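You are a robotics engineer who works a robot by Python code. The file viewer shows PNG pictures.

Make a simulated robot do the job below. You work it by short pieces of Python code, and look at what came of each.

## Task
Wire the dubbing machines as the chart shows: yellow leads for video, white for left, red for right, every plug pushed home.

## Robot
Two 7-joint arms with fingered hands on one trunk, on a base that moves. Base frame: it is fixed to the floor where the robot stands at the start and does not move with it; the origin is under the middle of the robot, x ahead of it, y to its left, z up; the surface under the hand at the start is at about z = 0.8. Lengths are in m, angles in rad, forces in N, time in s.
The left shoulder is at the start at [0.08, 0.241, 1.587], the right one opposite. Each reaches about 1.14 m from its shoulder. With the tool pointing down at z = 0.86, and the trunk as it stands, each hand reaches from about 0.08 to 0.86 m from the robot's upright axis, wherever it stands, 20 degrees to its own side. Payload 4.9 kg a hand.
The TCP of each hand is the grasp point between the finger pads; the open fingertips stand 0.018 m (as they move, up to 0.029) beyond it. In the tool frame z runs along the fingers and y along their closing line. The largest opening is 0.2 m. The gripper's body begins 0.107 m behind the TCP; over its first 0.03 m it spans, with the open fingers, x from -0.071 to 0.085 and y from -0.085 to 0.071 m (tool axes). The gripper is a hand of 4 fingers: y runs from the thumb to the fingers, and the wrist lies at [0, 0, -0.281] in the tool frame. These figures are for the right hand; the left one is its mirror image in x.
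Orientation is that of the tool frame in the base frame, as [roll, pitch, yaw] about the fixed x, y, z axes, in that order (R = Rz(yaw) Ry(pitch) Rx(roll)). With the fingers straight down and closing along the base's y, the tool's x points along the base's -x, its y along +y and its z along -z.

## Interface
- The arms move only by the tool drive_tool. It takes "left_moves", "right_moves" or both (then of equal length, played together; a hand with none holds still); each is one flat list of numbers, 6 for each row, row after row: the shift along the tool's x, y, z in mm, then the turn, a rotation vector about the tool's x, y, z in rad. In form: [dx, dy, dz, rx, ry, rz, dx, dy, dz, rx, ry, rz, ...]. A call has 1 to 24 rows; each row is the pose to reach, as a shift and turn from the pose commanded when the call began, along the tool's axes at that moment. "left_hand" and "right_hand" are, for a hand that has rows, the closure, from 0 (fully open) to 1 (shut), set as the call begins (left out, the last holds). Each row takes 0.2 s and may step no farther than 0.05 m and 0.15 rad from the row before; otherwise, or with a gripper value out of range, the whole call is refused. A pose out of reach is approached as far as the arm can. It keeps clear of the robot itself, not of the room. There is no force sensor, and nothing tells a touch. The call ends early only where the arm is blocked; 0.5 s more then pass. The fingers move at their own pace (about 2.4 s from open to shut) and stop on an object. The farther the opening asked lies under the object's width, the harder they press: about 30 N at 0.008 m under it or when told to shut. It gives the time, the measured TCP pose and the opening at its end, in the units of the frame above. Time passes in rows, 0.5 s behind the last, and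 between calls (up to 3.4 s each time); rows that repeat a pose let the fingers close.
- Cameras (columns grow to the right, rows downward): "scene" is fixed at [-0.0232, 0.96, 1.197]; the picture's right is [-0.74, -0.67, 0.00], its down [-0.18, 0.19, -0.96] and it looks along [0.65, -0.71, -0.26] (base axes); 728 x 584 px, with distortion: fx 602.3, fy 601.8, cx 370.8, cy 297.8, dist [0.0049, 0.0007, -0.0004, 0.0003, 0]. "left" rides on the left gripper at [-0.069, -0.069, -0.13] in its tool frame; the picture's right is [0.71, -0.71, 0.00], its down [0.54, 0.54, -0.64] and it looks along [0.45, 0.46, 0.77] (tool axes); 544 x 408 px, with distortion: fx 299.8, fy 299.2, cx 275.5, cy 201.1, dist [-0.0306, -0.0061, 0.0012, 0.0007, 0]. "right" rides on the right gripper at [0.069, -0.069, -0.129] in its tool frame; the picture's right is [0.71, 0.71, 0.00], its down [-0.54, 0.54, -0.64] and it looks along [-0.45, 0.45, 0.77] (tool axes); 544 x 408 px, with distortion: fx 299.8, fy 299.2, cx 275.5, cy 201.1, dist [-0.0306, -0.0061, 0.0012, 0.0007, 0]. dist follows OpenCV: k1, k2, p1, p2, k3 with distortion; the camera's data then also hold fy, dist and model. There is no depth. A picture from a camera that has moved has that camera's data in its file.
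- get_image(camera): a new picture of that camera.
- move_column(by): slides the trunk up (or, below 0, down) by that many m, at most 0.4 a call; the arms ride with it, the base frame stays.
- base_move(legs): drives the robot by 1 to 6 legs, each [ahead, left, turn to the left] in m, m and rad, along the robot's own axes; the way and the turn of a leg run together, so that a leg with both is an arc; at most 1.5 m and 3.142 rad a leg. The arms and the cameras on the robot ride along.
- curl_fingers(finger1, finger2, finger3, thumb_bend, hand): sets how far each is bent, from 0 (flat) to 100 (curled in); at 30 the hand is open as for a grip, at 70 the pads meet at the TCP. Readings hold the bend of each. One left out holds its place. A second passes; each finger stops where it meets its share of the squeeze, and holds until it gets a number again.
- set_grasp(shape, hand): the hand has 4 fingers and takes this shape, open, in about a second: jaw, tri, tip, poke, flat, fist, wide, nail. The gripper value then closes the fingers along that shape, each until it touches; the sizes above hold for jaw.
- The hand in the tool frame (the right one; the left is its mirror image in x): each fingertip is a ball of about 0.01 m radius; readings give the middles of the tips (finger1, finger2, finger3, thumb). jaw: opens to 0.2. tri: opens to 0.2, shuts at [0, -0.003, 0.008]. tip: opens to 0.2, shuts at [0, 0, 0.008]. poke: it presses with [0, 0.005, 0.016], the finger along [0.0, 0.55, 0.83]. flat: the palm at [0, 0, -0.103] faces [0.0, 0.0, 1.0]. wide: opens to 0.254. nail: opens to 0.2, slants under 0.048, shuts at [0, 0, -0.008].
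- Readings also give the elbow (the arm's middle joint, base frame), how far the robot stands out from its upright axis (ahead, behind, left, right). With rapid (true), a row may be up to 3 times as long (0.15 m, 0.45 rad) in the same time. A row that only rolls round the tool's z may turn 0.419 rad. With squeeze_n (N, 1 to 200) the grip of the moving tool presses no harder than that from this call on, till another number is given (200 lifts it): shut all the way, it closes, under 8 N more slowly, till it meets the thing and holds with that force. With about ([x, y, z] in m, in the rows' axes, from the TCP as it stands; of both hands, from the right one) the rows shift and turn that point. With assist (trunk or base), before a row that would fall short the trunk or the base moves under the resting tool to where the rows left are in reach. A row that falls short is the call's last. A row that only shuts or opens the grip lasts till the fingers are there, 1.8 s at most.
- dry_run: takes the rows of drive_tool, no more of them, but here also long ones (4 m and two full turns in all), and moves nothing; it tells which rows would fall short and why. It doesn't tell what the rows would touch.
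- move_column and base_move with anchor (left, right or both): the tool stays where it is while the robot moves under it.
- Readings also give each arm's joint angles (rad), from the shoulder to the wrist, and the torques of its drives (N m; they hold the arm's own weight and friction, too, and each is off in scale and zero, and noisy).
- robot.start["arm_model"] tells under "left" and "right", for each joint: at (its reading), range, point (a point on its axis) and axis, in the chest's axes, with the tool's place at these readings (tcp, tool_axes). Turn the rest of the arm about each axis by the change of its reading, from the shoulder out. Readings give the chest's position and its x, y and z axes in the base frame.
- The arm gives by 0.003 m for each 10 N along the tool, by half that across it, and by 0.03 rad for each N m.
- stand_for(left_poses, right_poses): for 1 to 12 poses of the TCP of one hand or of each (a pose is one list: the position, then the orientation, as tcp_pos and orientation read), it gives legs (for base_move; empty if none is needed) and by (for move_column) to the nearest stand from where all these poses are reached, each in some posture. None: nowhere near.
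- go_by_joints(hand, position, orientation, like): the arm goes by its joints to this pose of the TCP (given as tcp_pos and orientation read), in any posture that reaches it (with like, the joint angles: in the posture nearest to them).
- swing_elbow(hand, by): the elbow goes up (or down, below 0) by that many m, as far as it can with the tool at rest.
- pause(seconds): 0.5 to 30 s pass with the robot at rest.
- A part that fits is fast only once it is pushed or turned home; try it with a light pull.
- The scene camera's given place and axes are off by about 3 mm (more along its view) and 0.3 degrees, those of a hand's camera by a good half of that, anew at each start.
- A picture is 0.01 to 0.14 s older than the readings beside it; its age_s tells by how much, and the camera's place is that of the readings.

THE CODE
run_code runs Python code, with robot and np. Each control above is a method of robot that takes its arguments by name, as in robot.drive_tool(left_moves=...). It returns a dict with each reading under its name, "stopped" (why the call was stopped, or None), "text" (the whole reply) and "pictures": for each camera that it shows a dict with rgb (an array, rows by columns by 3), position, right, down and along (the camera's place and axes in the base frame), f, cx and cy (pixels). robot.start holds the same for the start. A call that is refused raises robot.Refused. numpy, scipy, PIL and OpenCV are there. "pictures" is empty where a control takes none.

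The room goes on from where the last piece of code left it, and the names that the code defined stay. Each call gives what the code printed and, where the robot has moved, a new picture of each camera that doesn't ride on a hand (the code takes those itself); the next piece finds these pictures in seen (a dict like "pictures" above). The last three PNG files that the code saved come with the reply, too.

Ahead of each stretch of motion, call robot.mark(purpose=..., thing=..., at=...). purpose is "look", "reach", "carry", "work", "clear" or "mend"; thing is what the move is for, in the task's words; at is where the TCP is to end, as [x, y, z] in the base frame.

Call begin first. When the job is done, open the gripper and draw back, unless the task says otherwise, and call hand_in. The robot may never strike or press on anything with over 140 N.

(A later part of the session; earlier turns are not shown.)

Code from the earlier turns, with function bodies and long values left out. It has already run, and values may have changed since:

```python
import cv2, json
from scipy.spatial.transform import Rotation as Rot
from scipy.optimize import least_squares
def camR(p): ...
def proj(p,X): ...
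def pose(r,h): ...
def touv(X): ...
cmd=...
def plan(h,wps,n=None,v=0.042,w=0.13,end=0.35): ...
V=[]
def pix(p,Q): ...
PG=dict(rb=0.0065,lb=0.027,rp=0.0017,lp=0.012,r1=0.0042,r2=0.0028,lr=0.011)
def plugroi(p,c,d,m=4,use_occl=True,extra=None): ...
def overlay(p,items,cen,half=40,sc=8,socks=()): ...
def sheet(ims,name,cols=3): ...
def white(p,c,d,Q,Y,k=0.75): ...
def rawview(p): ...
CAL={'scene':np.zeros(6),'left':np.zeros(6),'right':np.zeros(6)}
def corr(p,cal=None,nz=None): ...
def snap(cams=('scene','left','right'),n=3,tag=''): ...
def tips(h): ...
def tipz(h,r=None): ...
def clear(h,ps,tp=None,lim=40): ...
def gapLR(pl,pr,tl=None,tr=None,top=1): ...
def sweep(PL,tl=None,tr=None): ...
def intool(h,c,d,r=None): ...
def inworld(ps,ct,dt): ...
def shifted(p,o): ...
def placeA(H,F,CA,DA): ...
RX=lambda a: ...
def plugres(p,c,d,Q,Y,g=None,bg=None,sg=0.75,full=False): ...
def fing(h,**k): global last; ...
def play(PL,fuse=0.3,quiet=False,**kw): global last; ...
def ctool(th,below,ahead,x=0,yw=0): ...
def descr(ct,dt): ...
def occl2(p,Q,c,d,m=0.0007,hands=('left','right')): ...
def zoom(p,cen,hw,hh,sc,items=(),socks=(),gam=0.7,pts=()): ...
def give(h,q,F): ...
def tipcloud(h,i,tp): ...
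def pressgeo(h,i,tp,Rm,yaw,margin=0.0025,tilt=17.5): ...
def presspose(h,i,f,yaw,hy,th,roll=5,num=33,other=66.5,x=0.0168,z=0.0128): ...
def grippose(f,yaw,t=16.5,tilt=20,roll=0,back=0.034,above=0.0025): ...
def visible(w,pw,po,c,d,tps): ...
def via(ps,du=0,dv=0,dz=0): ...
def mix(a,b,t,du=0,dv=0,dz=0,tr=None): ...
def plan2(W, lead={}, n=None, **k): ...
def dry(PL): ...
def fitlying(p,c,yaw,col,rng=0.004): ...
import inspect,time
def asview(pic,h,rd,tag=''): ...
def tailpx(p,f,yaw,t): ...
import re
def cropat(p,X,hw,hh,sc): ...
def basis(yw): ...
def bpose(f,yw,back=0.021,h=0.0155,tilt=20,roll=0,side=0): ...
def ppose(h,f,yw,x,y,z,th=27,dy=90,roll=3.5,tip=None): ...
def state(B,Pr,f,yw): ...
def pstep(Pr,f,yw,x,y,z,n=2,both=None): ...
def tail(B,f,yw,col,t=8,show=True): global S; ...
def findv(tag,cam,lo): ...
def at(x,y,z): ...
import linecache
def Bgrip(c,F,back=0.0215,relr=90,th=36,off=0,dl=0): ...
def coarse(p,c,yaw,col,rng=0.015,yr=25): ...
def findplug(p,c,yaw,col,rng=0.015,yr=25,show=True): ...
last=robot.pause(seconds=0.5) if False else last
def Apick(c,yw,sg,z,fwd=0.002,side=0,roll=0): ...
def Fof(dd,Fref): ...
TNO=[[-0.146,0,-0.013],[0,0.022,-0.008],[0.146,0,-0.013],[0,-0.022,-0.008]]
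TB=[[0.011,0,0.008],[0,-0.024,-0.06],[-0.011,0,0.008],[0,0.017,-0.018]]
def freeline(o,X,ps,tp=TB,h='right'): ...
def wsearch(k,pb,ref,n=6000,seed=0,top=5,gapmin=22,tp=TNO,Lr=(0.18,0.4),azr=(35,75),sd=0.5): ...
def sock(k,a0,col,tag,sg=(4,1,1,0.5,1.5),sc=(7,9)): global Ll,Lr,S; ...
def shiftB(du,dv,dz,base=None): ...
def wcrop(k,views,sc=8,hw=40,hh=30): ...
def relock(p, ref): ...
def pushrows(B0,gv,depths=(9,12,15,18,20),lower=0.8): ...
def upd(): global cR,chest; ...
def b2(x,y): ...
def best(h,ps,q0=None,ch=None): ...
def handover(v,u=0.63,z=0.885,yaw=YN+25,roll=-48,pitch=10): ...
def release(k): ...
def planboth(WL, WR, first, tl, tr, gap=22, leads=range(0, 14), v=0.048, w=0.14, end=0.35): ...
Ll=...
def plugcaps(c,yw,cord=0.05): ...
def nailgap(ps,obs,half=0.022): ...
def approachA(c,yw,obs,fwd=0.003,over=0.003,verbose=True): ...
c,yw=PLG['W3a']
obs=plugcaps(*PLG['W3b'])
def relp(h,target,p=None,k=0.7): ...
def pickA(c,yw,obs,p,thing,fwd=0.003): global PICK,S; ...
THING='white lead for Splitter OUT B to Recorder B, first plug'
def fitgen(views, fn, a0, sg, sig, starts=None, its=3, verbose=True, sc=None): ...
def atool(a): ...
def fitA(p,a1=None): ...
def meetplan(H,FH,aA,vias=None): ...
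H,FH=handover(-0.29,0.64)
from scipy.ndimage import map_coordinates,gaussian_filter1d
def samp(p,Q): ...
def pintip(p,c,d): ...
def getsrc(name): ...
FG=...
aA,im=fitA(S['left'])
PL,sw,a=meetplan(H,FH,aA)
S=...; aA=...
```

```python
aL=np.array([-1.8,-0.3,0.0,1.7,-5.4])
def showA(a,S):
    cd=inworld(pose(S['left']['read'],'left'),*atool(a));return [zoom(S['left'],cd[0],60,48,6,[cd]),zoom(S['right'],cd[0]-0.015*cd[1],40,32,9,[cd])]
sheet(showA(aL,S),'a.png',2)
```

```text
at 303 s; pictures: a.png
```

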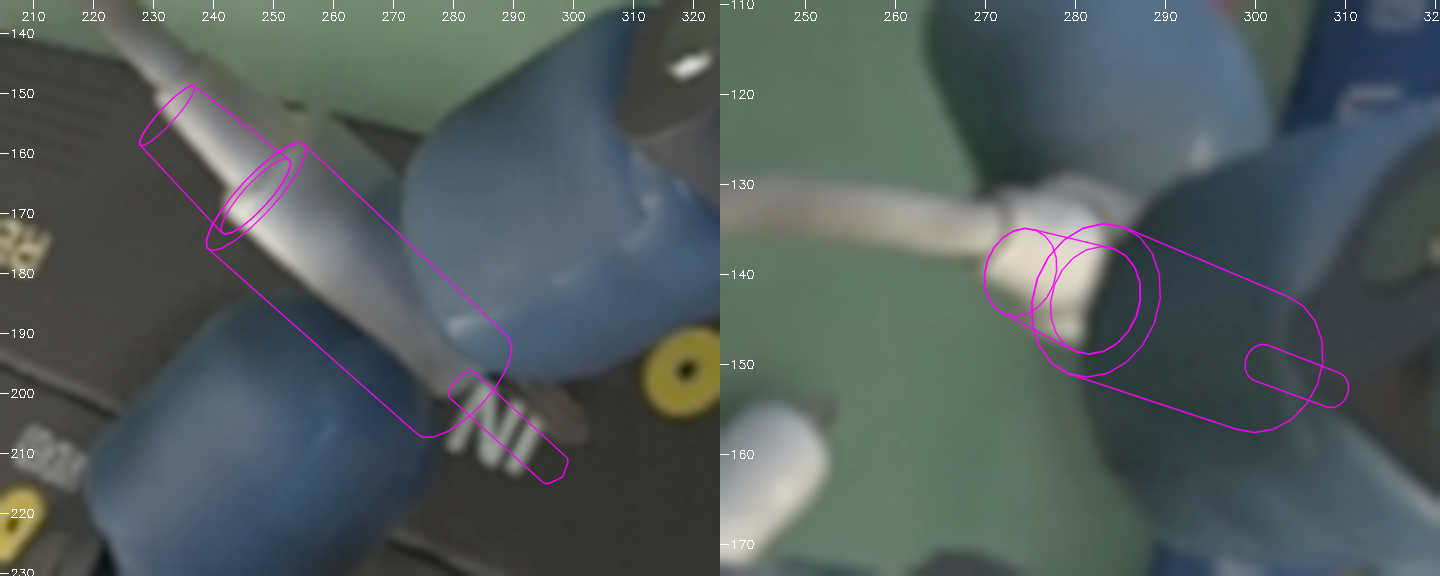

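```python
MT={}
for h in('left','right'):
    L_=[]
    for p in V:
        if p['cam']==h:
            pp,Rm=pose(p['read'],h);raw=rawview(p);L_.append(np.r_[Rm.T@(raw['position']-pp),Rot.from_matrix(Rm.T@camR(raw)).as_rotvec()])
    L_=np.array(L_);m=np.median(L_,0);MT[h]=(m[:3],Rot.from_rotvec(m[3:]).as_matrix())
    print(h,np.round(m,5),'share exact %.2f'%(np.linalg.norm((L_-m)[:,:3],axis=1)<3e-4).mean(),np.round((L_-m)[-6:,:3]*1e3,1).tolist())
def hpof(p):
    raw=rawview(p);ct,cr=MT[p['cam']];U,_,Vt=np.linalg.svd(camR(raw)@cr.T);Rm=U@Vt;return raw['position']-Rm@ct,Rm
def fixread(o):
    rd=dict(last) if not o else dict(next(iter(o.values()))['read'])
    for c,p in o.items():
        if c!='scene':
            pp,Rm=hpof(p);rd[c+'_tcp_pos']=list(pp);rd[c+'_orientation']=list(Rot.from_matrix(Rm).as_euler('xyz'))
    for p in o.values(): p['read']=rd
    return o
def grab(c,n=1):
    ps=[robot.get_image(camera=c)['pictures'][c] for i in range(n)]
    p=dict(ps[-1])
    # average only the frames that agree with the last one
    im=[q['rgb'].astype(float) for q in ps];b=[cv2.GaussianBlur(i,(0,0),1.2) for i in im]
    ok=[i for i,x in zip(im,b) if np.percentile(np.abs(x-b[-1]).max(-1),99.7)<10]
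    p['rgb']=np.mean(ok,0).round().astype(np.uint8);p['n']=len(ok)
    return p
def snap(cams=('scene','left','right'),n=3,tag=''):
    o={}
    for c in cams:
        p=grab(c,n);p['cam']=c;p['read']=last;p['tag']=tag;p['id']=len(V);p['raw']=rawview(p);V.append(p);o[c]=p
    fixread(o)
    return {c:corr(p) for c,p in o.items()}
pl=[p for p in V if p['tag']=='lift' and p['cam']=='left'][-1];fixread({'left':pl})
aL,im=fitA(corr(pl))
S=snap(('left','right'),3,'meet');print([p['n'] for p in S.values()],[touv(pose(S[h]['read'],h)[0]-cmd[h][0])*1e3 for h in S])
sheet([im]+showA(aL,S),'a.png',2)
```

```text
left [-0.068  -0.0693 -0.1301 -0.662   0.2738 -0.7534] share exact 0.18 [[-1.5, 0.1, 0.0], [-0.8, 0.6, -1.5], [-0.1, 0.1, -0.4], [0.7, 1.8, -2.0], [0.7, 1.0, -0.7], [0.4, -1.5, 1.7]]
right [ 0.069  -0.069  -0.1288 -0.662  -0.2738  0.7527] share exact 0.02 [[-0.1, -1.2, 0.0], [1.2, -1.5, -0.3], [0.1, 0.3, 1.2], [-0.2, 0.3, 1.7], [0.4, -0.7, -1.0], [0.2, 0.1, 0.0]]
fit (0 pins) [-2.8 -1.7  0.2  6.7  5.2] sd [0.3 0.3 0.6 0.7 1.2] [('left', 1233, 0.95, [0.0, -0.1])]
[2, 1] [array([-0.484 ,  0.5954, -2.8317]), array([0.4681, 0.6733, 1.0138])]
at 303 s; pictures: a.png
```

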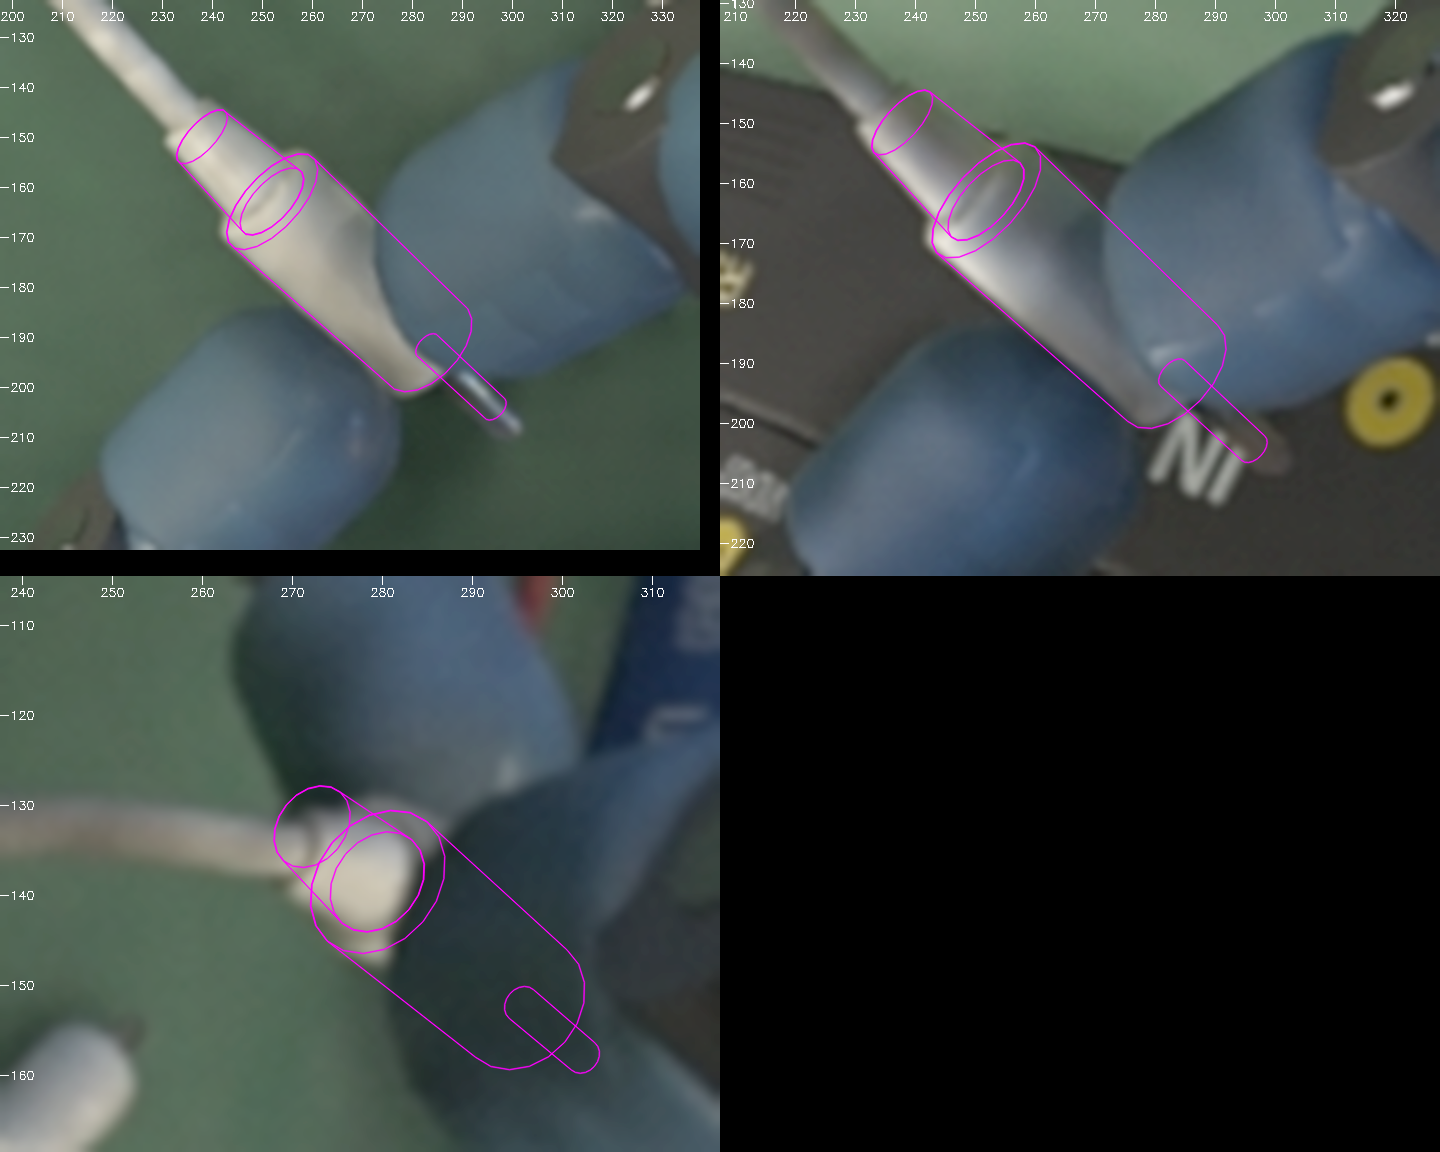

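```python
print(robot.start['pictures'].keys())
for h in('left','right'):
    L_=[]
    for p in V[:30]+V[-60:-4]:
        if p['cam']==h:
            pp,Rm=pose(p['read'],h);raw=rawview(p);L_.append(np.r_[Rm.T@(raw['position']-pp),Rot.from_matrix(Rm.T@camR(raw)).as_rotvec()])
    L_=np.array(L_);D_=np.linalg.norm(L_[:,None,:3]-L_[None,:,:3],axis=2)<3.5e-4;k=D_.sum(1).argmax();print(h,D_[k].sum(),len(L_),np.round(L_[D_[k]].mean(0),5),np.round(L_.mean(0),5))
    if h in robot.start['pictures']:
        pp,Rm=pose(robot.start,h);raw=rawview(robot.start['pictures'][h]);print(' start',np.round(Rm.T@(raw['position']-pp),5),np.round(Rot.from_matrix(Rm.T@camR(raw)).as_rotvec(),5))
print(CAL)
a_,b_=[robot.get_image(camera='right')['pictures']['right'] for i in range(2)]
print(a_['position'],b_['position'],np.percentile(np.abs(cv2.GaussianBlur(a_['rgb'].astype(float),(0,0),1.2)-cv2.GaussianBlur(b_['rgb'].astype(float),(0,0),1.2)).max(-1),[50,99,99.7,100]))
```

```text
dict_keys(['scene', 'right', 'left'])
left 6 27 [-0.0691 -0.0693 -0.1302 -0.6634  0.2742 -0.7529] [-0.0688 -0.0689 -0.1301 -0.6624  0.2736 -0.7528]
 start [-0.0697 -0.0676 -0.1286] [-0.6617  0.2734 -0.754 ]
right 6 40 [ 0.0677 -0.0695 -0.1285 -0.6615 -0.2741  0.7539] [ 0.0688 -0.0693 -0.1292 -0.6621 -0.2741  0.7527]
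 start [ 0.0687 -0.0694 -0.1293] [-0.6615 -0.2729  0.7514]
{'scene': array([ 0.0008, -0.0009, -0.0065,  0.0025,  0.0072, -0.0009]), 'left': array([ 0.0021,  0.0001,  0.0024, -0.0011,  0.0017, -0.0003]), 'right': array([-0.0009,  0.001 , -0.003 , -0.0012,  0.0013,  0.0006])}
[ 0.5337 -0.3209  0.9683] [ 0.5337 -0.3209  0.9683] [0.7761 1.7465 1.9394 2.8399]
at 303 s; pictures: none, as the robot has not moved
```

```python
MT={'left':(np.array([-0.0689,-0.069,-0.1299]),Rot.from_rotvec([-0.6623,0.2738,-0.7528]).as_matrix()),'right':(np.array([0.0689,-0.0692,-0.1293]),Rot.from_rotvec([-0.6621,-0.274,0.7527]).as_matrix())}
def avgpose(L,w):
    w=np.array(w,float)/np.sum(w);return sum(wi*l[0] for wi,l in zip(w,L)),Rot.from_matrix([l[1] for l in L]).mean(w).as_matrix()
def fixread(o,loaded=(),usecmd=True):
    rd={k:v for k,v in next(iter(o.values()))['read'].items() if not isinstance(k,tuple)}
    for h in('left','right'):
        L=[pose(rd,h)];w=[1]
        if h in o: L.append(hpof(o[h]));w.append(1)
        if usecmd and h not in loaded and np.linalg.norm(cmd[h][0]-L[0][0])<0.005: L.append(cmd[h]);w.append(0.8)
        pp,Rm=avgpose(L,w);rd[h+'_tcp_pos']=list(pp);rd[h+'_orientation']=list(Rot.from_matrix(Rm).as_euler('xyz'))
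        if h in o:
            C=Rm@MT[h][1];o[h]['raw']=dict(position=pp+Rm@MT[h][0],right=C[:,0],down=C[:,1],along=C[:,2])
    for p in o.values(): p['read']=rd
    return o
def snap(cams=('scene','left','right'),n=3,tag='',loaded=()):
    o={}
    for c in cams:
        p=grab(c,n);p['cam']=c;p['read']=last;p['tag']=tag;p['id']=len(V);p['raw']=rawview(p);V.append(p);o[c]=p
    fixread(o,loaded)
    return {c:corr(p) for c,p in o.items()}
exec(getsrc('pintip').replace("if m<12 or bg>0.35*m","if m<7 or bg>0.5*m"))
FG=FG.replace("if pins and it>0 and not occl2(p,proj(p,np.array([c+0.021*d,c+0.031*d])),c,d).any()","if pins and it>0 and not occl2(p,proj(p,np.array([c+0.024*d,c+0.031*d])),c,d,-0.002).any()").replace("m=occl2(p,Qa,c,d)","m=occl2(p,Qa,c,d,mg)").replace("pins=True):","pins=True,mg=-0.0005):");exec(FG)
fixread({'left':pl},usecmd=False)
aL,im=fitA(corr(pl))
S=snap(('left','right'),3,'meet');print([p['n'] for p in S.values()],[touv(pose(S[h]['read'],h)[0]-cmd[h][0])*1e3 for h in S])
sheet([im]+showA(aL,S),'a.png',2)
```

```text
fit (0 pins) [-3.7 -1.7 -0.2  8.1  8.8] sd [0.4 0.4 0.6 0.6 1.1] [('left', 1313, 0.94, [0.0, -0.1])]
[3, 2] [array([-0.3666,  0.6333, -1.3019]), array([0.4878, 0.605 , 0.7854])]
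at 303 s; pictures: a.png
```

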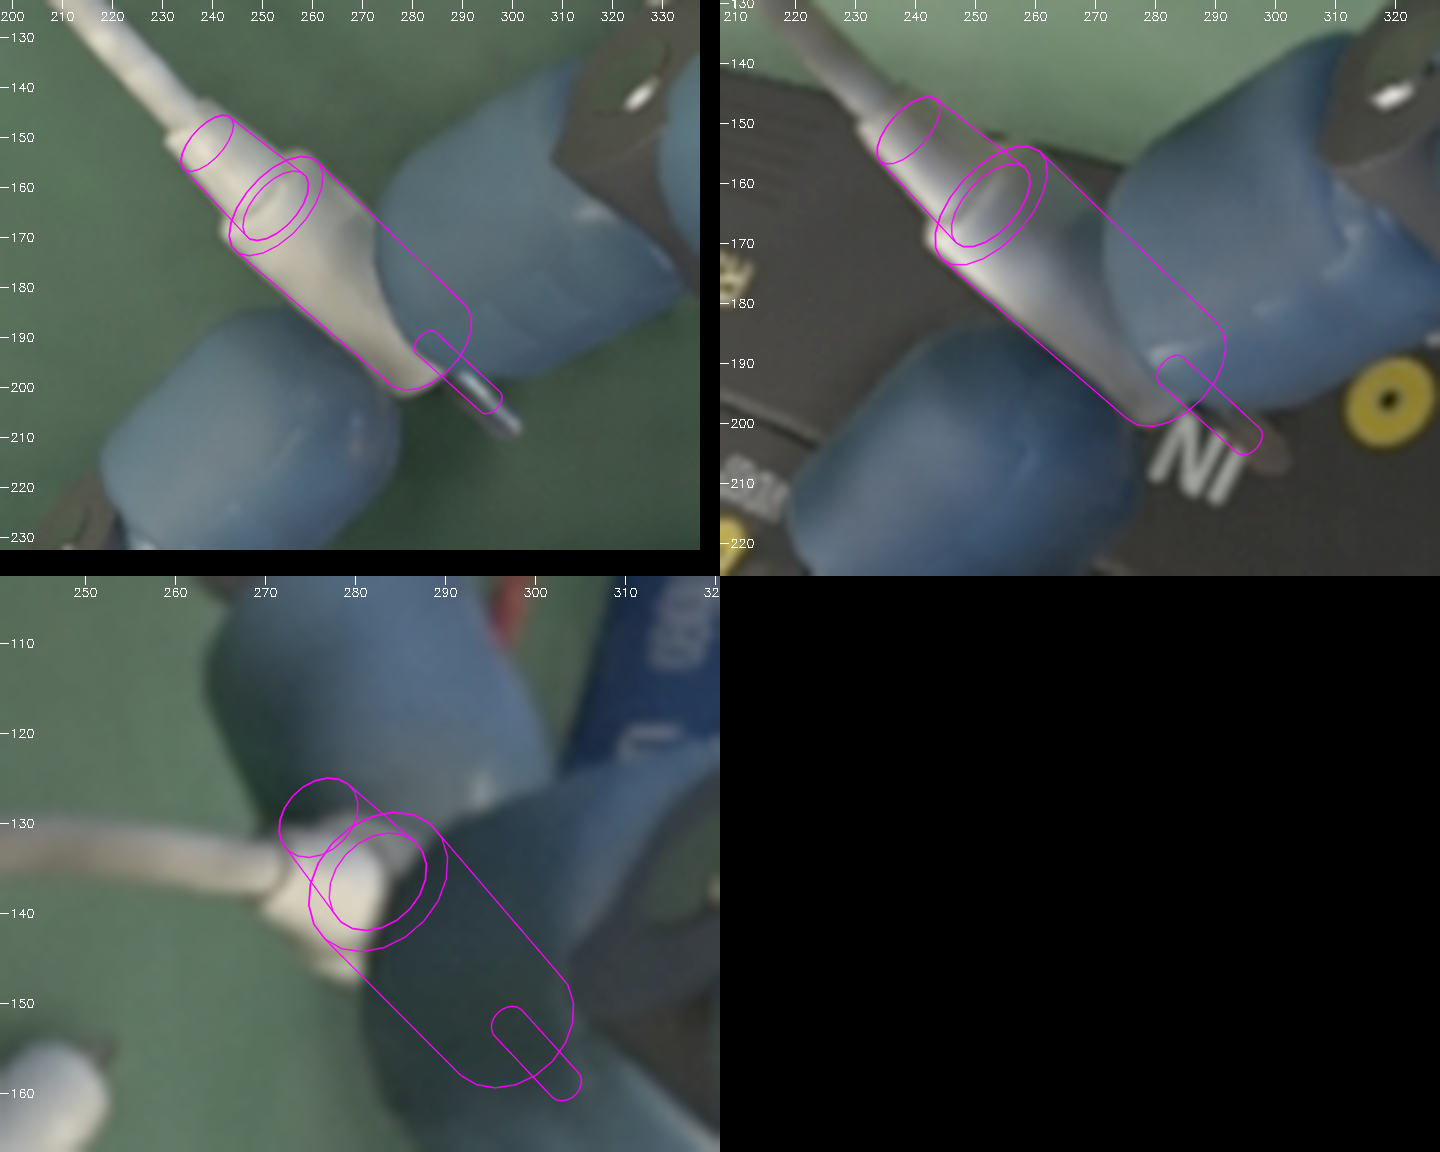

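```python
def pintip(p,c,d,dbg=False):
    a=proj(p,c+0.020*d);b=proj(p,c+0.027*d);L=np.linalg.norm(b-a);e=(b-a)/L;n=np.array([-e[1],e[0]]);mm=p['f']/((c-p['position'])@p['along'])*1e-3
    s=np.arange(0,L+7*mm,0.25);bst=None
    for lat in np.arange(-1.5,1.6,0.5)*mm:
        Q=a+s[:,None,None]*e+(lat+np.array([-3.6,-3,-0.8,0,0.8,3,3.6])*mm)[None,:,None]*n;Y=samp(p,Q)
        l_,r_=Y[:,:2].mean(1),Y[:,5:].mean(1);ct=np.minimum(np.linalg.norm(Y[:,2:5]-l_[:,None],axis=2).mean(1),np.linalg.norm(Y[:,2:5]-r_[:,None],axis=2).mean(1))
        m=np.median(ct[s<0.8*L])
        if bst is None or m>bst[0]: bst=(m,lat,ct)
    m,lat,ct=bst;bg=np.median(ct[s>L+5*mm])
    if dbg: print(round(m),round(bg),lat,np.round(ct[::4]))
    if m<8 or bg>0.45*m: return None
    cs=np.cumsum(np.clip((ct-bg)/(m-bg),0,1)-0.42);k=cs.argmax()
    return a+s[k]*e+lat*n,e
q=corr(pl);cd=inworld(pose(q['read'],'left'),*atool(aL));print(pintip(q,*cd,True),occl2(q,proj(q,np.array([cd[0]+0.024*cd[1],cd[0]+0.031*cd[1]])),*cd,-0.002))
aL,im=fitA(q);sheet([im]+showA(aL,S),'a.png',2)
```

```text
59 2 0.9536826950653073 [37. 54. 60. 61. 61. 61. 57. 55. 55. 57. 57. 55. 54. 58. 60. 51. 31.  9.  3.  2.  2.  2.  2.]
(array([301.0074, 209.1896]), array([0.7385, 0.6743])) [False False]
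fit (1 pins) [-3.2 -1.6  0.2  2.1 -3.2] sd [0.3 0.4 0.6 0.5 0.8] [('left', 1502, 0.94, [0.0, -0.1])]
at 303 s; pictures: a.png
```

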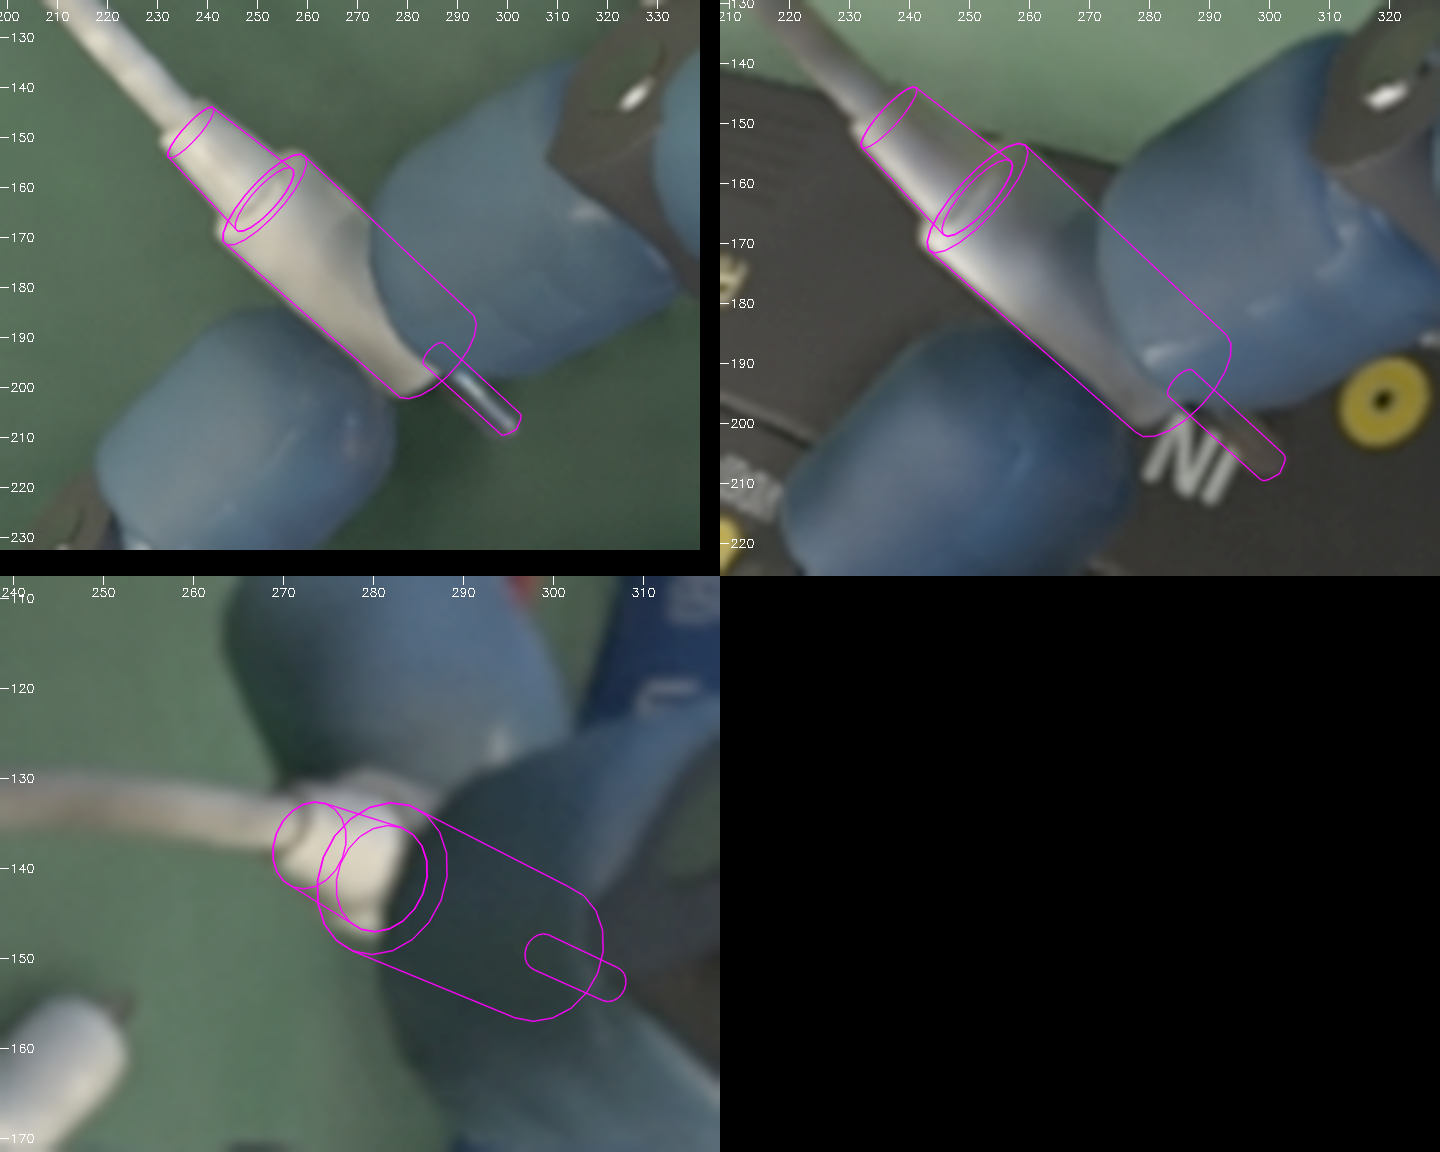

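```python
def refineA(aL,S,verbose=True):
    ps=pose(S['left']['read'],'left');c0,d0=inworld(ps,*atool(aL));ry=c0-S['left']['position'];ry/=np.linalg.norm(ry)
    fn=lambda a:(c0+a[0]*1e-3*ry,d0)
    a,vs=fitgen([S['right']],fn,[-1],[1.5],[0.0006],[[-3],[-1],[1]],pins=False,mg=-0.002,verbose=verbose)
    cd=fn(a);return cd,[zoom(S['left'],cd[0],50,40,7,[cd]),zoom(S['right'],cd[0]-0.015*cd[1],39,31,9,[cd])]
(cc,dd),ims=refineA(aL,S)
def takeplan(cc,dd,S,FH,back=0.0228,deep=0.0008):
    F=Fof(dd,FH);pr=pose(S['right']['read'],'right');U=(F@RX(100))[:,2]
    fx=lambda t:(t[0]+cmd['right'][0]-pr[0]-deep*U,t[1])
    b0=fx(Bgrip(cc,F,relr=100,th=37,back=back));b1=fx(Bgrip(cc,F,relr=100,th=37,off=0.014,back=back+0.002))
    PL={'right':plan('right',[b1,b0],v=0.02)};print(len(PL['right']),sweep(PL),gapLR(cmd['left'],b0,None,TB,3));return PL
PL=takeplan(cc,dd,S,FH);sheet(ims,'a.png',2)
```

```text
fit (0 pins) [-0.2] sd [0.5] [('right', 535, 0.79, [-6.4, -1.5])]
4 ((0.3, 'f1.14', 'th.3', 3), {}) [(0.2, 'f1.14', 'th.3'), (6.7, 'th.14', 'f1.14'), (9.4, 'f2.13', 'th.14')]
at 303 s; pictures: a.png
```

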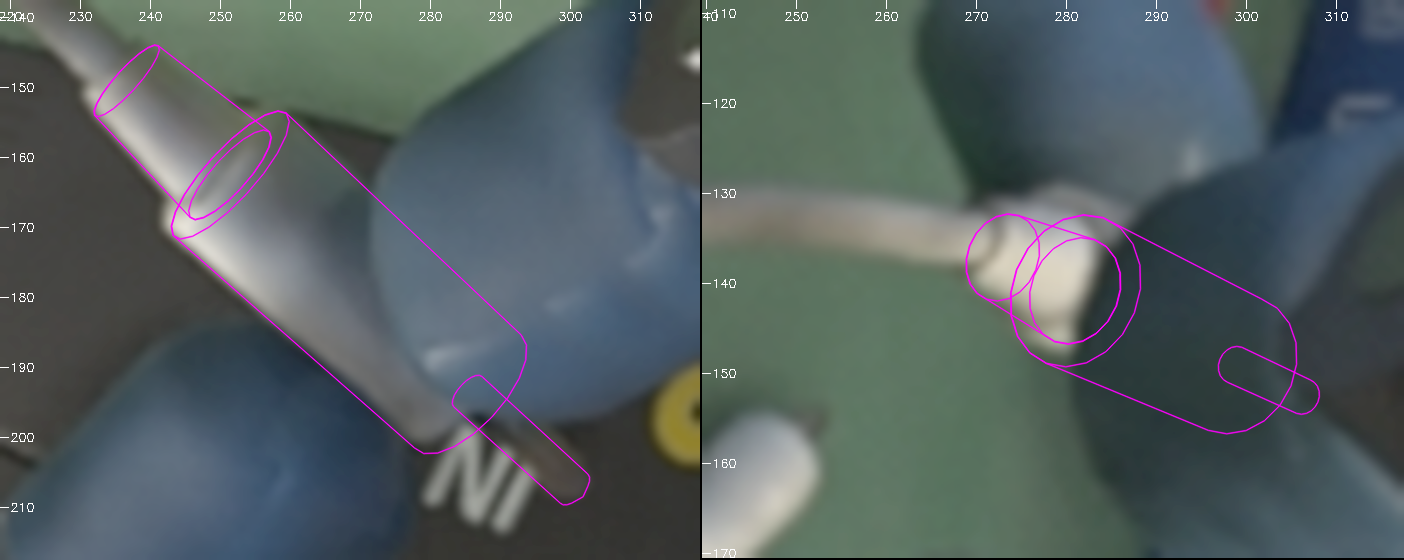

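```python
THH=34.5
def fitA(p,a1=None):
    t=np.array(p['read']['left_fingertips'])*1e3;ps=pose(p['read'],'left');a0=[-3,(t[1,1]+t[3,1])/2-1,(t[1,2]+t[3,2])/2+7.6,0,0]
    st=[[x,a0[1],a0[2],0,0] for x in(-6,-3,0)] if a1 is None else [a1,[a1[0],a0[1],a0[2],0,0]]
    a,vs=fitgen([p],lambda a:inworld(ps,*atool(a)),a0,(5,1.5,0.3,6,8),[1e-4],st,its=4)
    cd=inworld(ps,*atool(a));return a,zoom(vs[0],cd[0],60,48,6,[cd])
aL,im=fitA(q)
def takeplan(cc,dd,S,FH,back=0.0228,deep=0.0005):
    F=Fof(dd,FH);pr=pose(S['right']['read'],'right');U=(F@RX(100))[:,2]
    fx=lambda t:(t[0]+cmd['right'][0]-pr[0]-deep*U,t[1])
    b0=fx(Bgrip(cc,F,relr=100,th=THH,back=back));b1=fx(Bgrip(cc,F,relr=100,th=THH,off=0.014,back=back+0.002))
    PL={'right':plan('right',[b1,b0],v=0.022)};print(len(PL['right']),gapLR(cmd['left'],b0,None,TB,3));return PL
def spB(): t=np.array(last['right_fingertips']);return np.linalg.norm(t[0]-t[2])*1e3
def showB(a,vs,ps=None):
    cd=inworld(ps or pose(vs[0]['read'],'right'),*ctool(*a));return [zoom(vs[0],cd[0],45,36,8,[cd]),zoom(vs[1],cd[0],52,41,7,[cd])]
def take(aL,S,FH,thing):
    global S2
    cc,dd=inworld(pose(S['left']['read'],'left'),*atool(aL));PL=takeplan(cc,dd,S,FH)
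    robot.mark(purpose='reach',thing=thing+', from the left hand',at=[float(x) for x in PL['right'][-1][0]])
    play(PL,fuse=0,quiet=True);fing('right',finger1=72.5,finger3=72.5);sp=spB();print('B spacing %.1f'%sp)
    if not 19<sp<25.5: print('CHECK GRIP');return None
    p_,R_=cmd['left'];fw=R_[:,0];upA=-R_[:,2];lf=-R_[:,1];a2=(p_+0.012*fw+0.045*upA+0.006*lf,R_)
    robot.mark(purpose='clear',thing='left hand off the plug',at=[float(x) for x in a2[0]])
    play({'left':[(p_+0.001*fw,R_),(p_+0.003*fw+0.001*lf,R_),(p_+0.006*fw+0.006*upA+0.002*lf,R_),(p_+0.01*fw+0.024*upA+0.004*lf,R_),a2]},left_hand=0.87,squeeze_n=200,quiet=True)
    S2=snap(('left','right'),3,'taken');return fitB(S2)
def fitB(S2,a0=(38,0.5,23,-0.8,0),sg=(6,1.5,2,0.7,5),starts=None):
    ps=pose(S2['right']['read'],'right');a0=np.array(a0,float)
    a,vs=fitgen([S2['right'],S2['left']],lambda a:inworld(ps,*ctool(*a)),a0,sg,[1e-4,0.0007],starts or [a0,a0+[5,0,0,0,0],a0-[5,0,0,0,0]],its=4)
    sheet(showB(a,vs),'a.png',2);return a
aH=take(aL,S,FH,THING)
```

```text
fit (1 pins) [-4.2 -2.7 -1.9  2.9 -2. ] sd [0.2 0.2 0.3 0.4 0.7] [('left', 1667, 0.94, [0.0, -0.1])]
4 [(0.5, 'f1.14', 'th.3'), (7.7, 'th.14', 'f1.14'), (8.6, 'f2.13', 'th.14')]
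right t 305.4 [70.0, 100.0, 70.0, 84.0] [[8.0, 0.0, 7.0], [0.8, -24.0, -59.6], [-10.4, -0.2, 8.6], [0.0, 17.4, -18.2]]
B spacing 18.5
CHECK GRIP
at 305 s; pictures: scene
```

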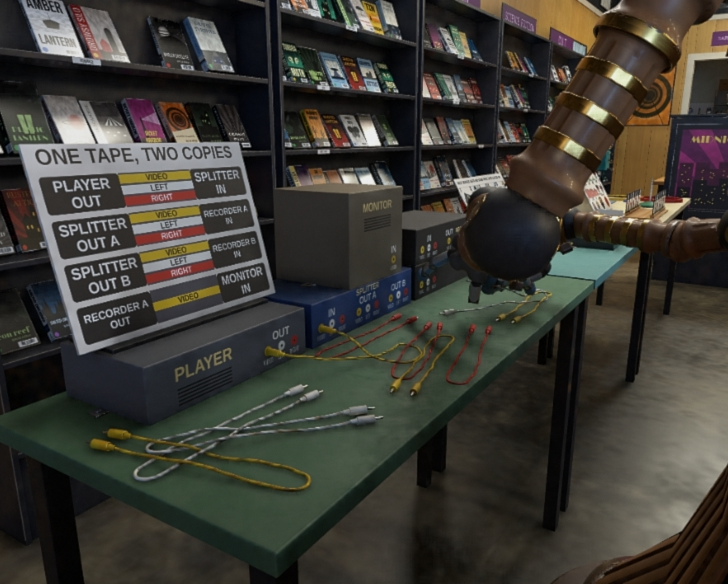

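```python
S1=snap(('left','right'),3,'both');tips('left')
cc,dd=inworld(pose(S1['left']['read'],'left'),*atool(aL));descr(*intool('right',cc,dd,S1['right']['read']))
pp,Rm=pose(S1['right']['read'],'right');XT=pp+np.array(last['right_fingertips'])[[0,2]]@Rm.T
sheet([zoom(S1['left'],cc-0.012*dd,70,55,5,[(cc,dd)],pts=XT),zoom(S1['right'],cc-0.015*dd,50,39,7,[(cc,dd)],pts=XT),zoom(S1['left'],cc-0.012*dd,70,55,5),zoom(S1['right'],cc-0.015*dd,50,39,7)],'a.png',2)
```

```text
t 305.4 [24.0, 74.0, 24.0, 63.0] [[-118.9, -0.4, 5.0], [0.0, 12.0, -9.8], [117.4, 0.2, 5.6], [0.2, -13.2, -8.7]]
in hand: theta 34.4 yaw -0.1 below -0.6 ahead 24.4 x 0.0
at 309 s; pictures: a.png
```

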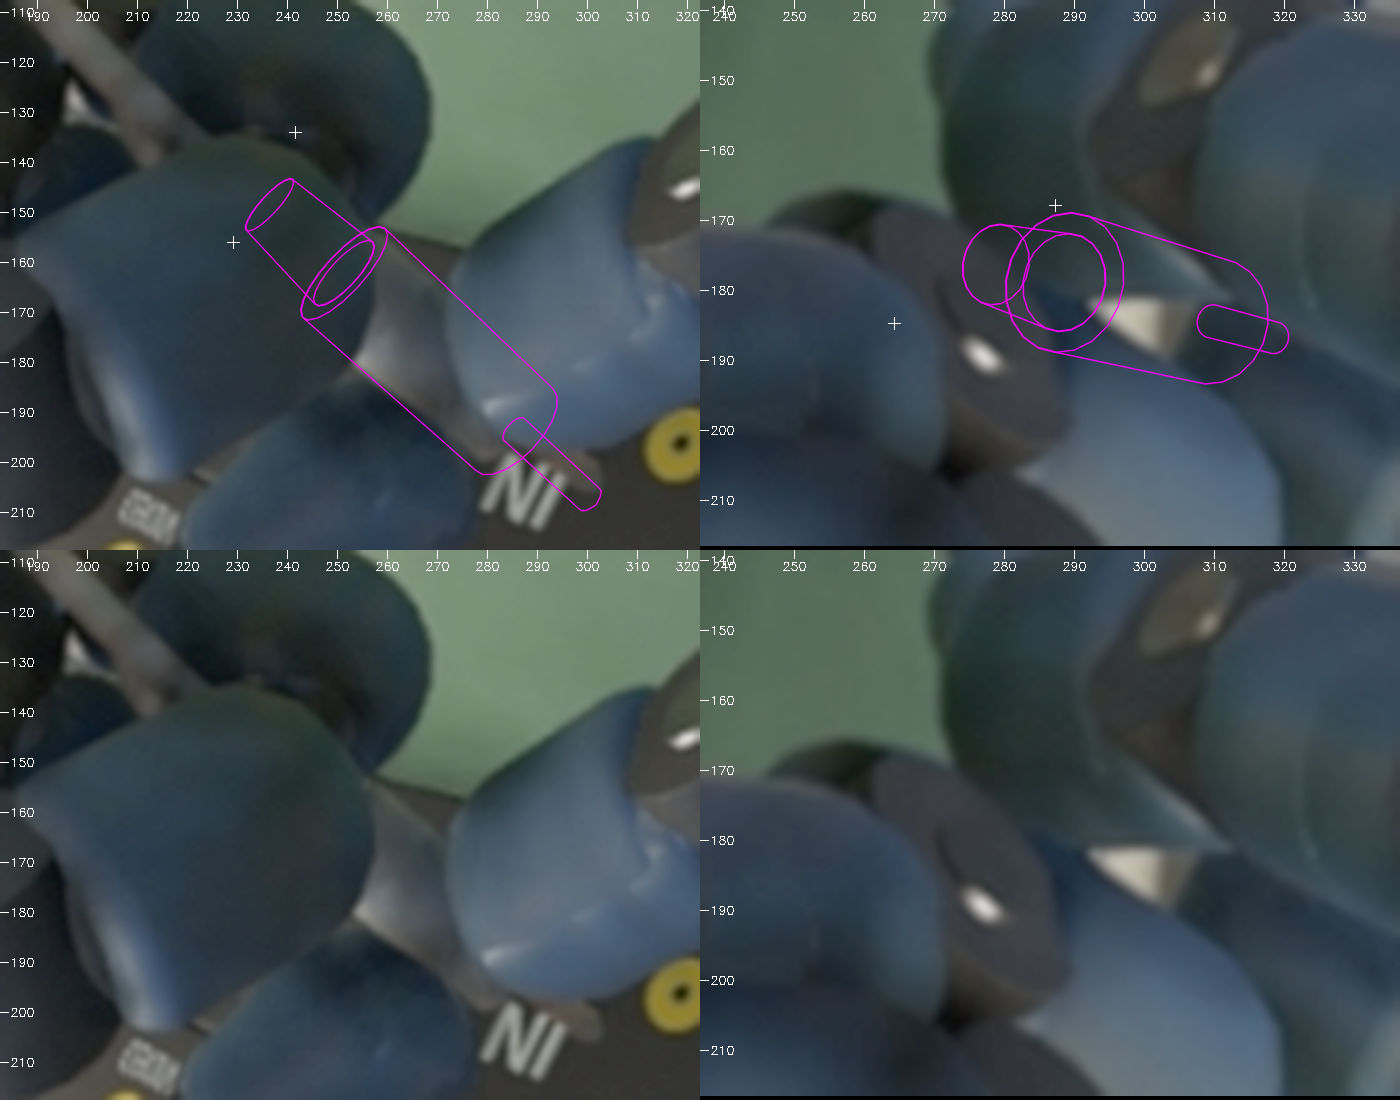

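```python
def letgoA():
    global S2
    p_,R_=cmd['left'];fw=R_[:,0];upA=-R_[:,2];lf=-R_[:,1];a2=(p_+0.012*fw+0.045*upA+0.006*lf,R_)
    robot.mark(purpose='clear',thing='left hand off the plug',at=[float(x) for x in a2[0]])
    play({'left':[(p_+0.001*fw,R_),(p_+0.003*fw+0.001*lf,R_),(p_+0.006*fw+0.006*upA+0.002*lf,R_),(p_+0.01*fw+0.024*upA+0.004*lf,R_),a2]},left_hand=0.87,squeeze_n=200,quiet=True)
    print('B spacing %.1f'%spB());S2=snap(('left','right'),3,'taken');return fitB(S2)
def take(aL,S,FH,thing,back=0.0215):
    cc,dd=inworld(pose(S['left']['read'],'left'),*atool(aL));PL=takeplan(cc,dd,S,FH,back)
    robot.mark(purpose='reach',thing=thing+', from the left hand',at=[float(x) for x in PL['right'][-1][0]])
    play(PL,fuse=0,quiet=True);fing('right',finger1=72.5,finger3=72.5);sp=spB();print('B spacing %.1f'%sp)
    if not 17.6<sp<25.5: print('CHECK GRIP');return None
    return letgoA()
aH=letgoA()
```

```text
B spacing 19.2
fit (1 pins) [47.4  1.6 26.3 -1.  -2.8] sd [0.6 0.3 0.6 0.4 1. ] [('right', 160, 0.96, [0.0, 0.0]), ('left', 1557, 0.89, [0.3, -0.5])]
at 312 s; pictures: scene, a.png
```

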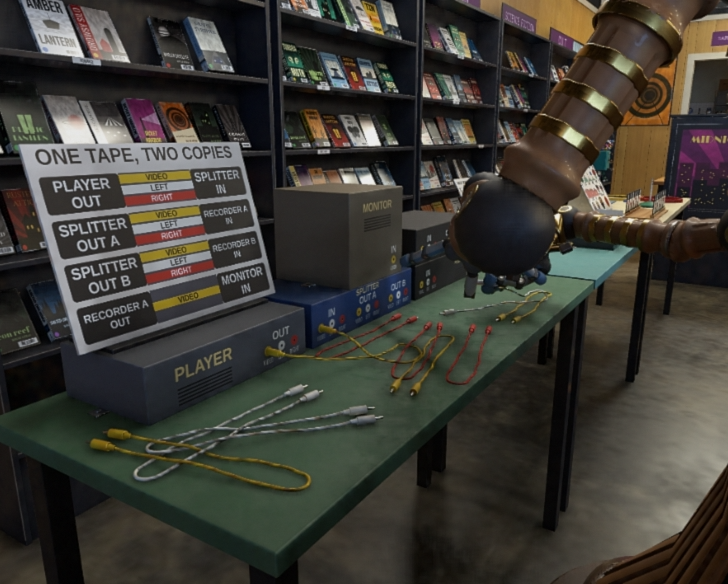

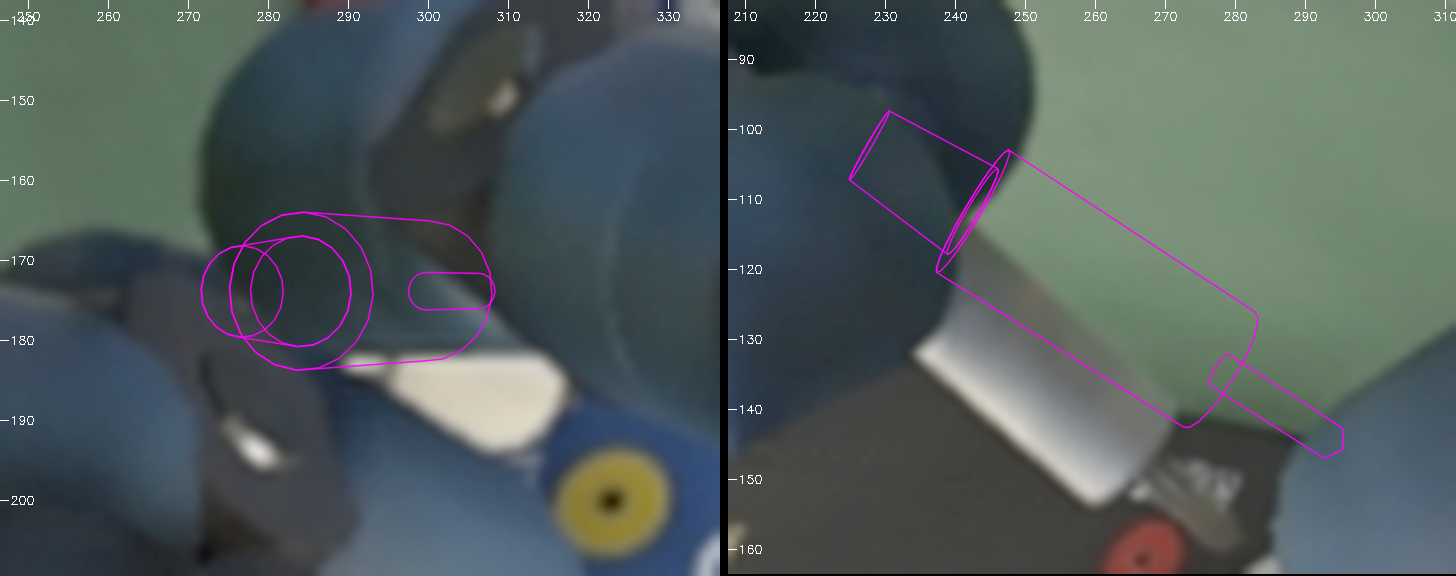

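```python
from scipy.optimize import minimize
ANG=np.linspace(0,2*np.pi,24,endpoint=False);CA_,SA_=np.cos(ANG),np.sin(ANG)
def prep(p,c,d,mg=0.0008,extra=None):
    q=proj(p,c);mm=p['f']/((c-p['position'])@p['along'])*1e-3;R_=int(45*mm)+6;H_,W_=p['rgb'].shape[:2]
    x0,y0=max(0,int(q[0])-R_),max(0,int(q[1])-R_);x1,y1=min(W_,int(q[0])+R_),min(H_,int(q[1])+R_)
    im=cv2.GaussianBlur((255*(p['rgb'][y0:y1,x0:x1]/255.)**0.85).astype(np.float32),(0,0),0.6)
    gx=cv2.Sobel(im,cv2.CV_32F,1,0,ksize=1)/2;gy=cv2.Sobel(im,cv2.CV_32F,0,1,ksize=1)/2
    X,Y=np.meshgrid(np.arange(x0,x1,2),np.arange(y0,y1,2));m=occl2(p,np.c_[X.ravel(),Y.ravel()].astype(float),c,d,mg).reshape(X.shape)
    vis=cv2.GaussianBlur(cv2.resize((~m).astype(np.float32),None,fx=2,fy=2,interpolation=cv2.INTER_NEAREST)[:y1-y0,:x1-x0],(0,0),1.0)
    U=4;up=lambda a:cv2.resize(a,None,fx=U,fy=U,interpolation=cv2.INTER_CUBIC)
    return dict(p=p,o=np.array([x0,y0]),G=np.dstack([up(gx),up(gy),up(vis)[...,None]]),U=U,mm=mm)
def outline(p,c,d,pin=0.027):
    o=np.asarray(p['position']);w=o-c;al=w@d;w=w-al*d;L=np.linalg.norm(w);w/=L;s=np.cross(d,w);P=[];Nn=[];Wt=[]
    def side(r0,r1,s0,s1,n,wt):
        t=np.linspace(0,1,n)[:,None];r=r0+t*(r1-r0)
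        for sg_ in(1,-1):
            e=sg_*s*np.sqrt(1-(r0/L)**2)+w*r0/L;P.append(c+(s0+t*(s1-s0))*d+r*e);Nn.append(np.repeat(e[None],n,0));Wt.append(np.full(n,wt*(s1-s0)/n*1e3*L/np.hypot(L,al)))
    side(0.006,0.006,-0.0125,0.0125,16,1);side(PG['r2'],PG['r1'],-0.0225,-0.0145,5,0.8)
    if pin>0.017: side(0.0016,0.0016,0.0155,pin-0.001,6,0.5)
    for end in(1,-1):
        near=(al-end*0.013)*end<0;a=np.r_[np.linspace(0.12,0.38,4),np.linspace(0.62,0.88,4)]*np.pi
        if end==1: a=np.linspace(0.1,0.9,9)*np.pi
        e=np.cos(a)[:,None]*s+np.sin(a)[:,None]*w*(1 if near else -1);P.append(c+end*0.013*d+0.006*e)
        Nn.append(np.cos(a)[:,None]*s*abs(al)/np.hypot(L,al)+np.sin(a)[:,None]*end*d);Wt.append(np.full(len(a),1.5 if end==1 else 0.9))
    if pin>=0.027: P.append((c+0.0268*d)[None]);Nn.append(d[None]);Wt.append([2.5])
    P=np.vstack(P);Nn=np.vstack(Nn);q=proj(p,np.vstack([P,P+0.001*Nn]));n=len(P);nn=q[n:]-q[:n];nn/=np.linalg.norm(nn,axis=1,keepdims=True)+1e-9
    return q[:n],nn,np.concatenate(Wt)
def escore(E,c,d,off=(0,0),pin=0.027):
    q,nn,wt=outline(E['p'],c,d,pin);ij=np.nan_to_num((q+off-E['o']+.5)*E['U']-.5);G=E['G']
    g=cv2.remap(G[...,:4].copy() if False else E.setdefault('A',np.ascontiguousarray(G[...,:3])),ij[None,:,0].astype(np.float32),ij[None,:,1].astype(np.float32),cv2.INTER_LINEAR)[0]
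    h=cv2.remap(E.setdefault('B',np.ascontiguousarray(G[...,3:])),ij[None,:,0].astype(np.float32),ij[None,:,1].astype(np.float32),cv2.INTER_LINEAR)[0]
    gn=np.linalg.norm(g*nn[:,:1]+h[:,:3]*nn[:,1:],axis=1);gt=np.linalg.norm(-g*nn[:,1:]+h[:,:3]*nn[:,:1],axis=1)
    ev=np.sqrt(np.maximum(gn-0.7*gt,0)+1)-2.2
    return (np.clip(h[:,3],0,1)*wt*ev).sum()*min(E['mm'],1.6)*0.3
def fitedge(views,fn,a0,sg,sig,n=1500,pin=0.027,verbose=True,mg=0.0008,spread=1.3,seed=0,top=5):
    a0=np.array(a0,float);sg=np.array(sg,float);E=[prep(p,*fn(a0),mg) for p in views];m=len(a0);sp=[s_*1e3*e['mm'] for s_,e in zip(sig,E)];ix=[i for i,s_ in enumerate(sig) if s_>2e-4]
    def offs(z): o=np.zeros((len(views),2));o[ix]=z[m:].reshape(-1,2)*np.array([sp[i] for i in ix]).reshape(-1,1);return o
    def f(z):
        c,d=fn(a0+z[:m]*sg);o=offs(z);return 0.5*z@z-sum(escore(e,c,d,o[i],pin) for i,e in enumerate(E))
    rs=np.random.RandomState(seed);k=m+2*len(ix);Zs=rs.randn(n,k)*spread;Zs[:,m:]*=0.5;Zs[0]=0;F_=np.array([f(z) for z in Zs]);res=[]
    for z in Zs[np.argsort(F_)[:top]]:
        r=minimize(f,z,method='BFGS',options=dict(eps=0.02,maxiter=25));res.append((r.fun,r.x))
    res.sort(key=lambda r_:r_[0]);z=minimize(f,res[0][1],method='Powell',options=dict(xtol=0.02,ftol=1e-3,maxiter=3)).x
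    if f(z)>res[0][0]: z=res[0][1]
    a=a0+z[:m]*sg;o=offs(z);c,d=fn(a)
    if verbose: print('edge fit',np.round(a,1),'scores',[round(escore(e,c,d,o[i],pin)) for i,e in enumerate(E)],'off',np.round(o[ix],1).tolist(),'alts',[round(-r_[0]) for r_ in res])
    return a,[shifted(p,oo) for p,oo in zip(views,o)]
def fitB(S2,a0=(35,0,23,-0.8,0),sg=(7,1.8,2,0.7,5),name='a.png'):
    ps=pose(S2['right']['read'],'right')
    a,vs=fitedge([S2['right'],S2['left']],lambda a:inworld(ps,*ctool(*a)),a0,sg,[0,0.0007])
    sheet(showB(a,vs),name,2);return a
t0=time.time();aH=fitB(S2);print(time.time()-t0)
Sy={p['cam']:p for p in V if p['tag']=='taken' and p['id']<V[-6]['id'] and p['id']>260 and p['cam']!='scene'};fixread(Sy,usecmd=False);fitB({k:corr(p) for k,p in Sy.items()},name='b.png')
```

```text
edge fit [37.4 -2.3 25.1  0.1 -0.9] scores [12, 119] off [[-0.3, 0.4]] alts [129, 128, 127, 117, 111]
124.00282335281372
edge fit [40.8  1.3 24.4  0.3 -0.5] scores [21, 57] off [[0.3, 0.4]] alts [76, 76, 76, 75, 74]
at 312 s; pictures: a.png, b.png
```

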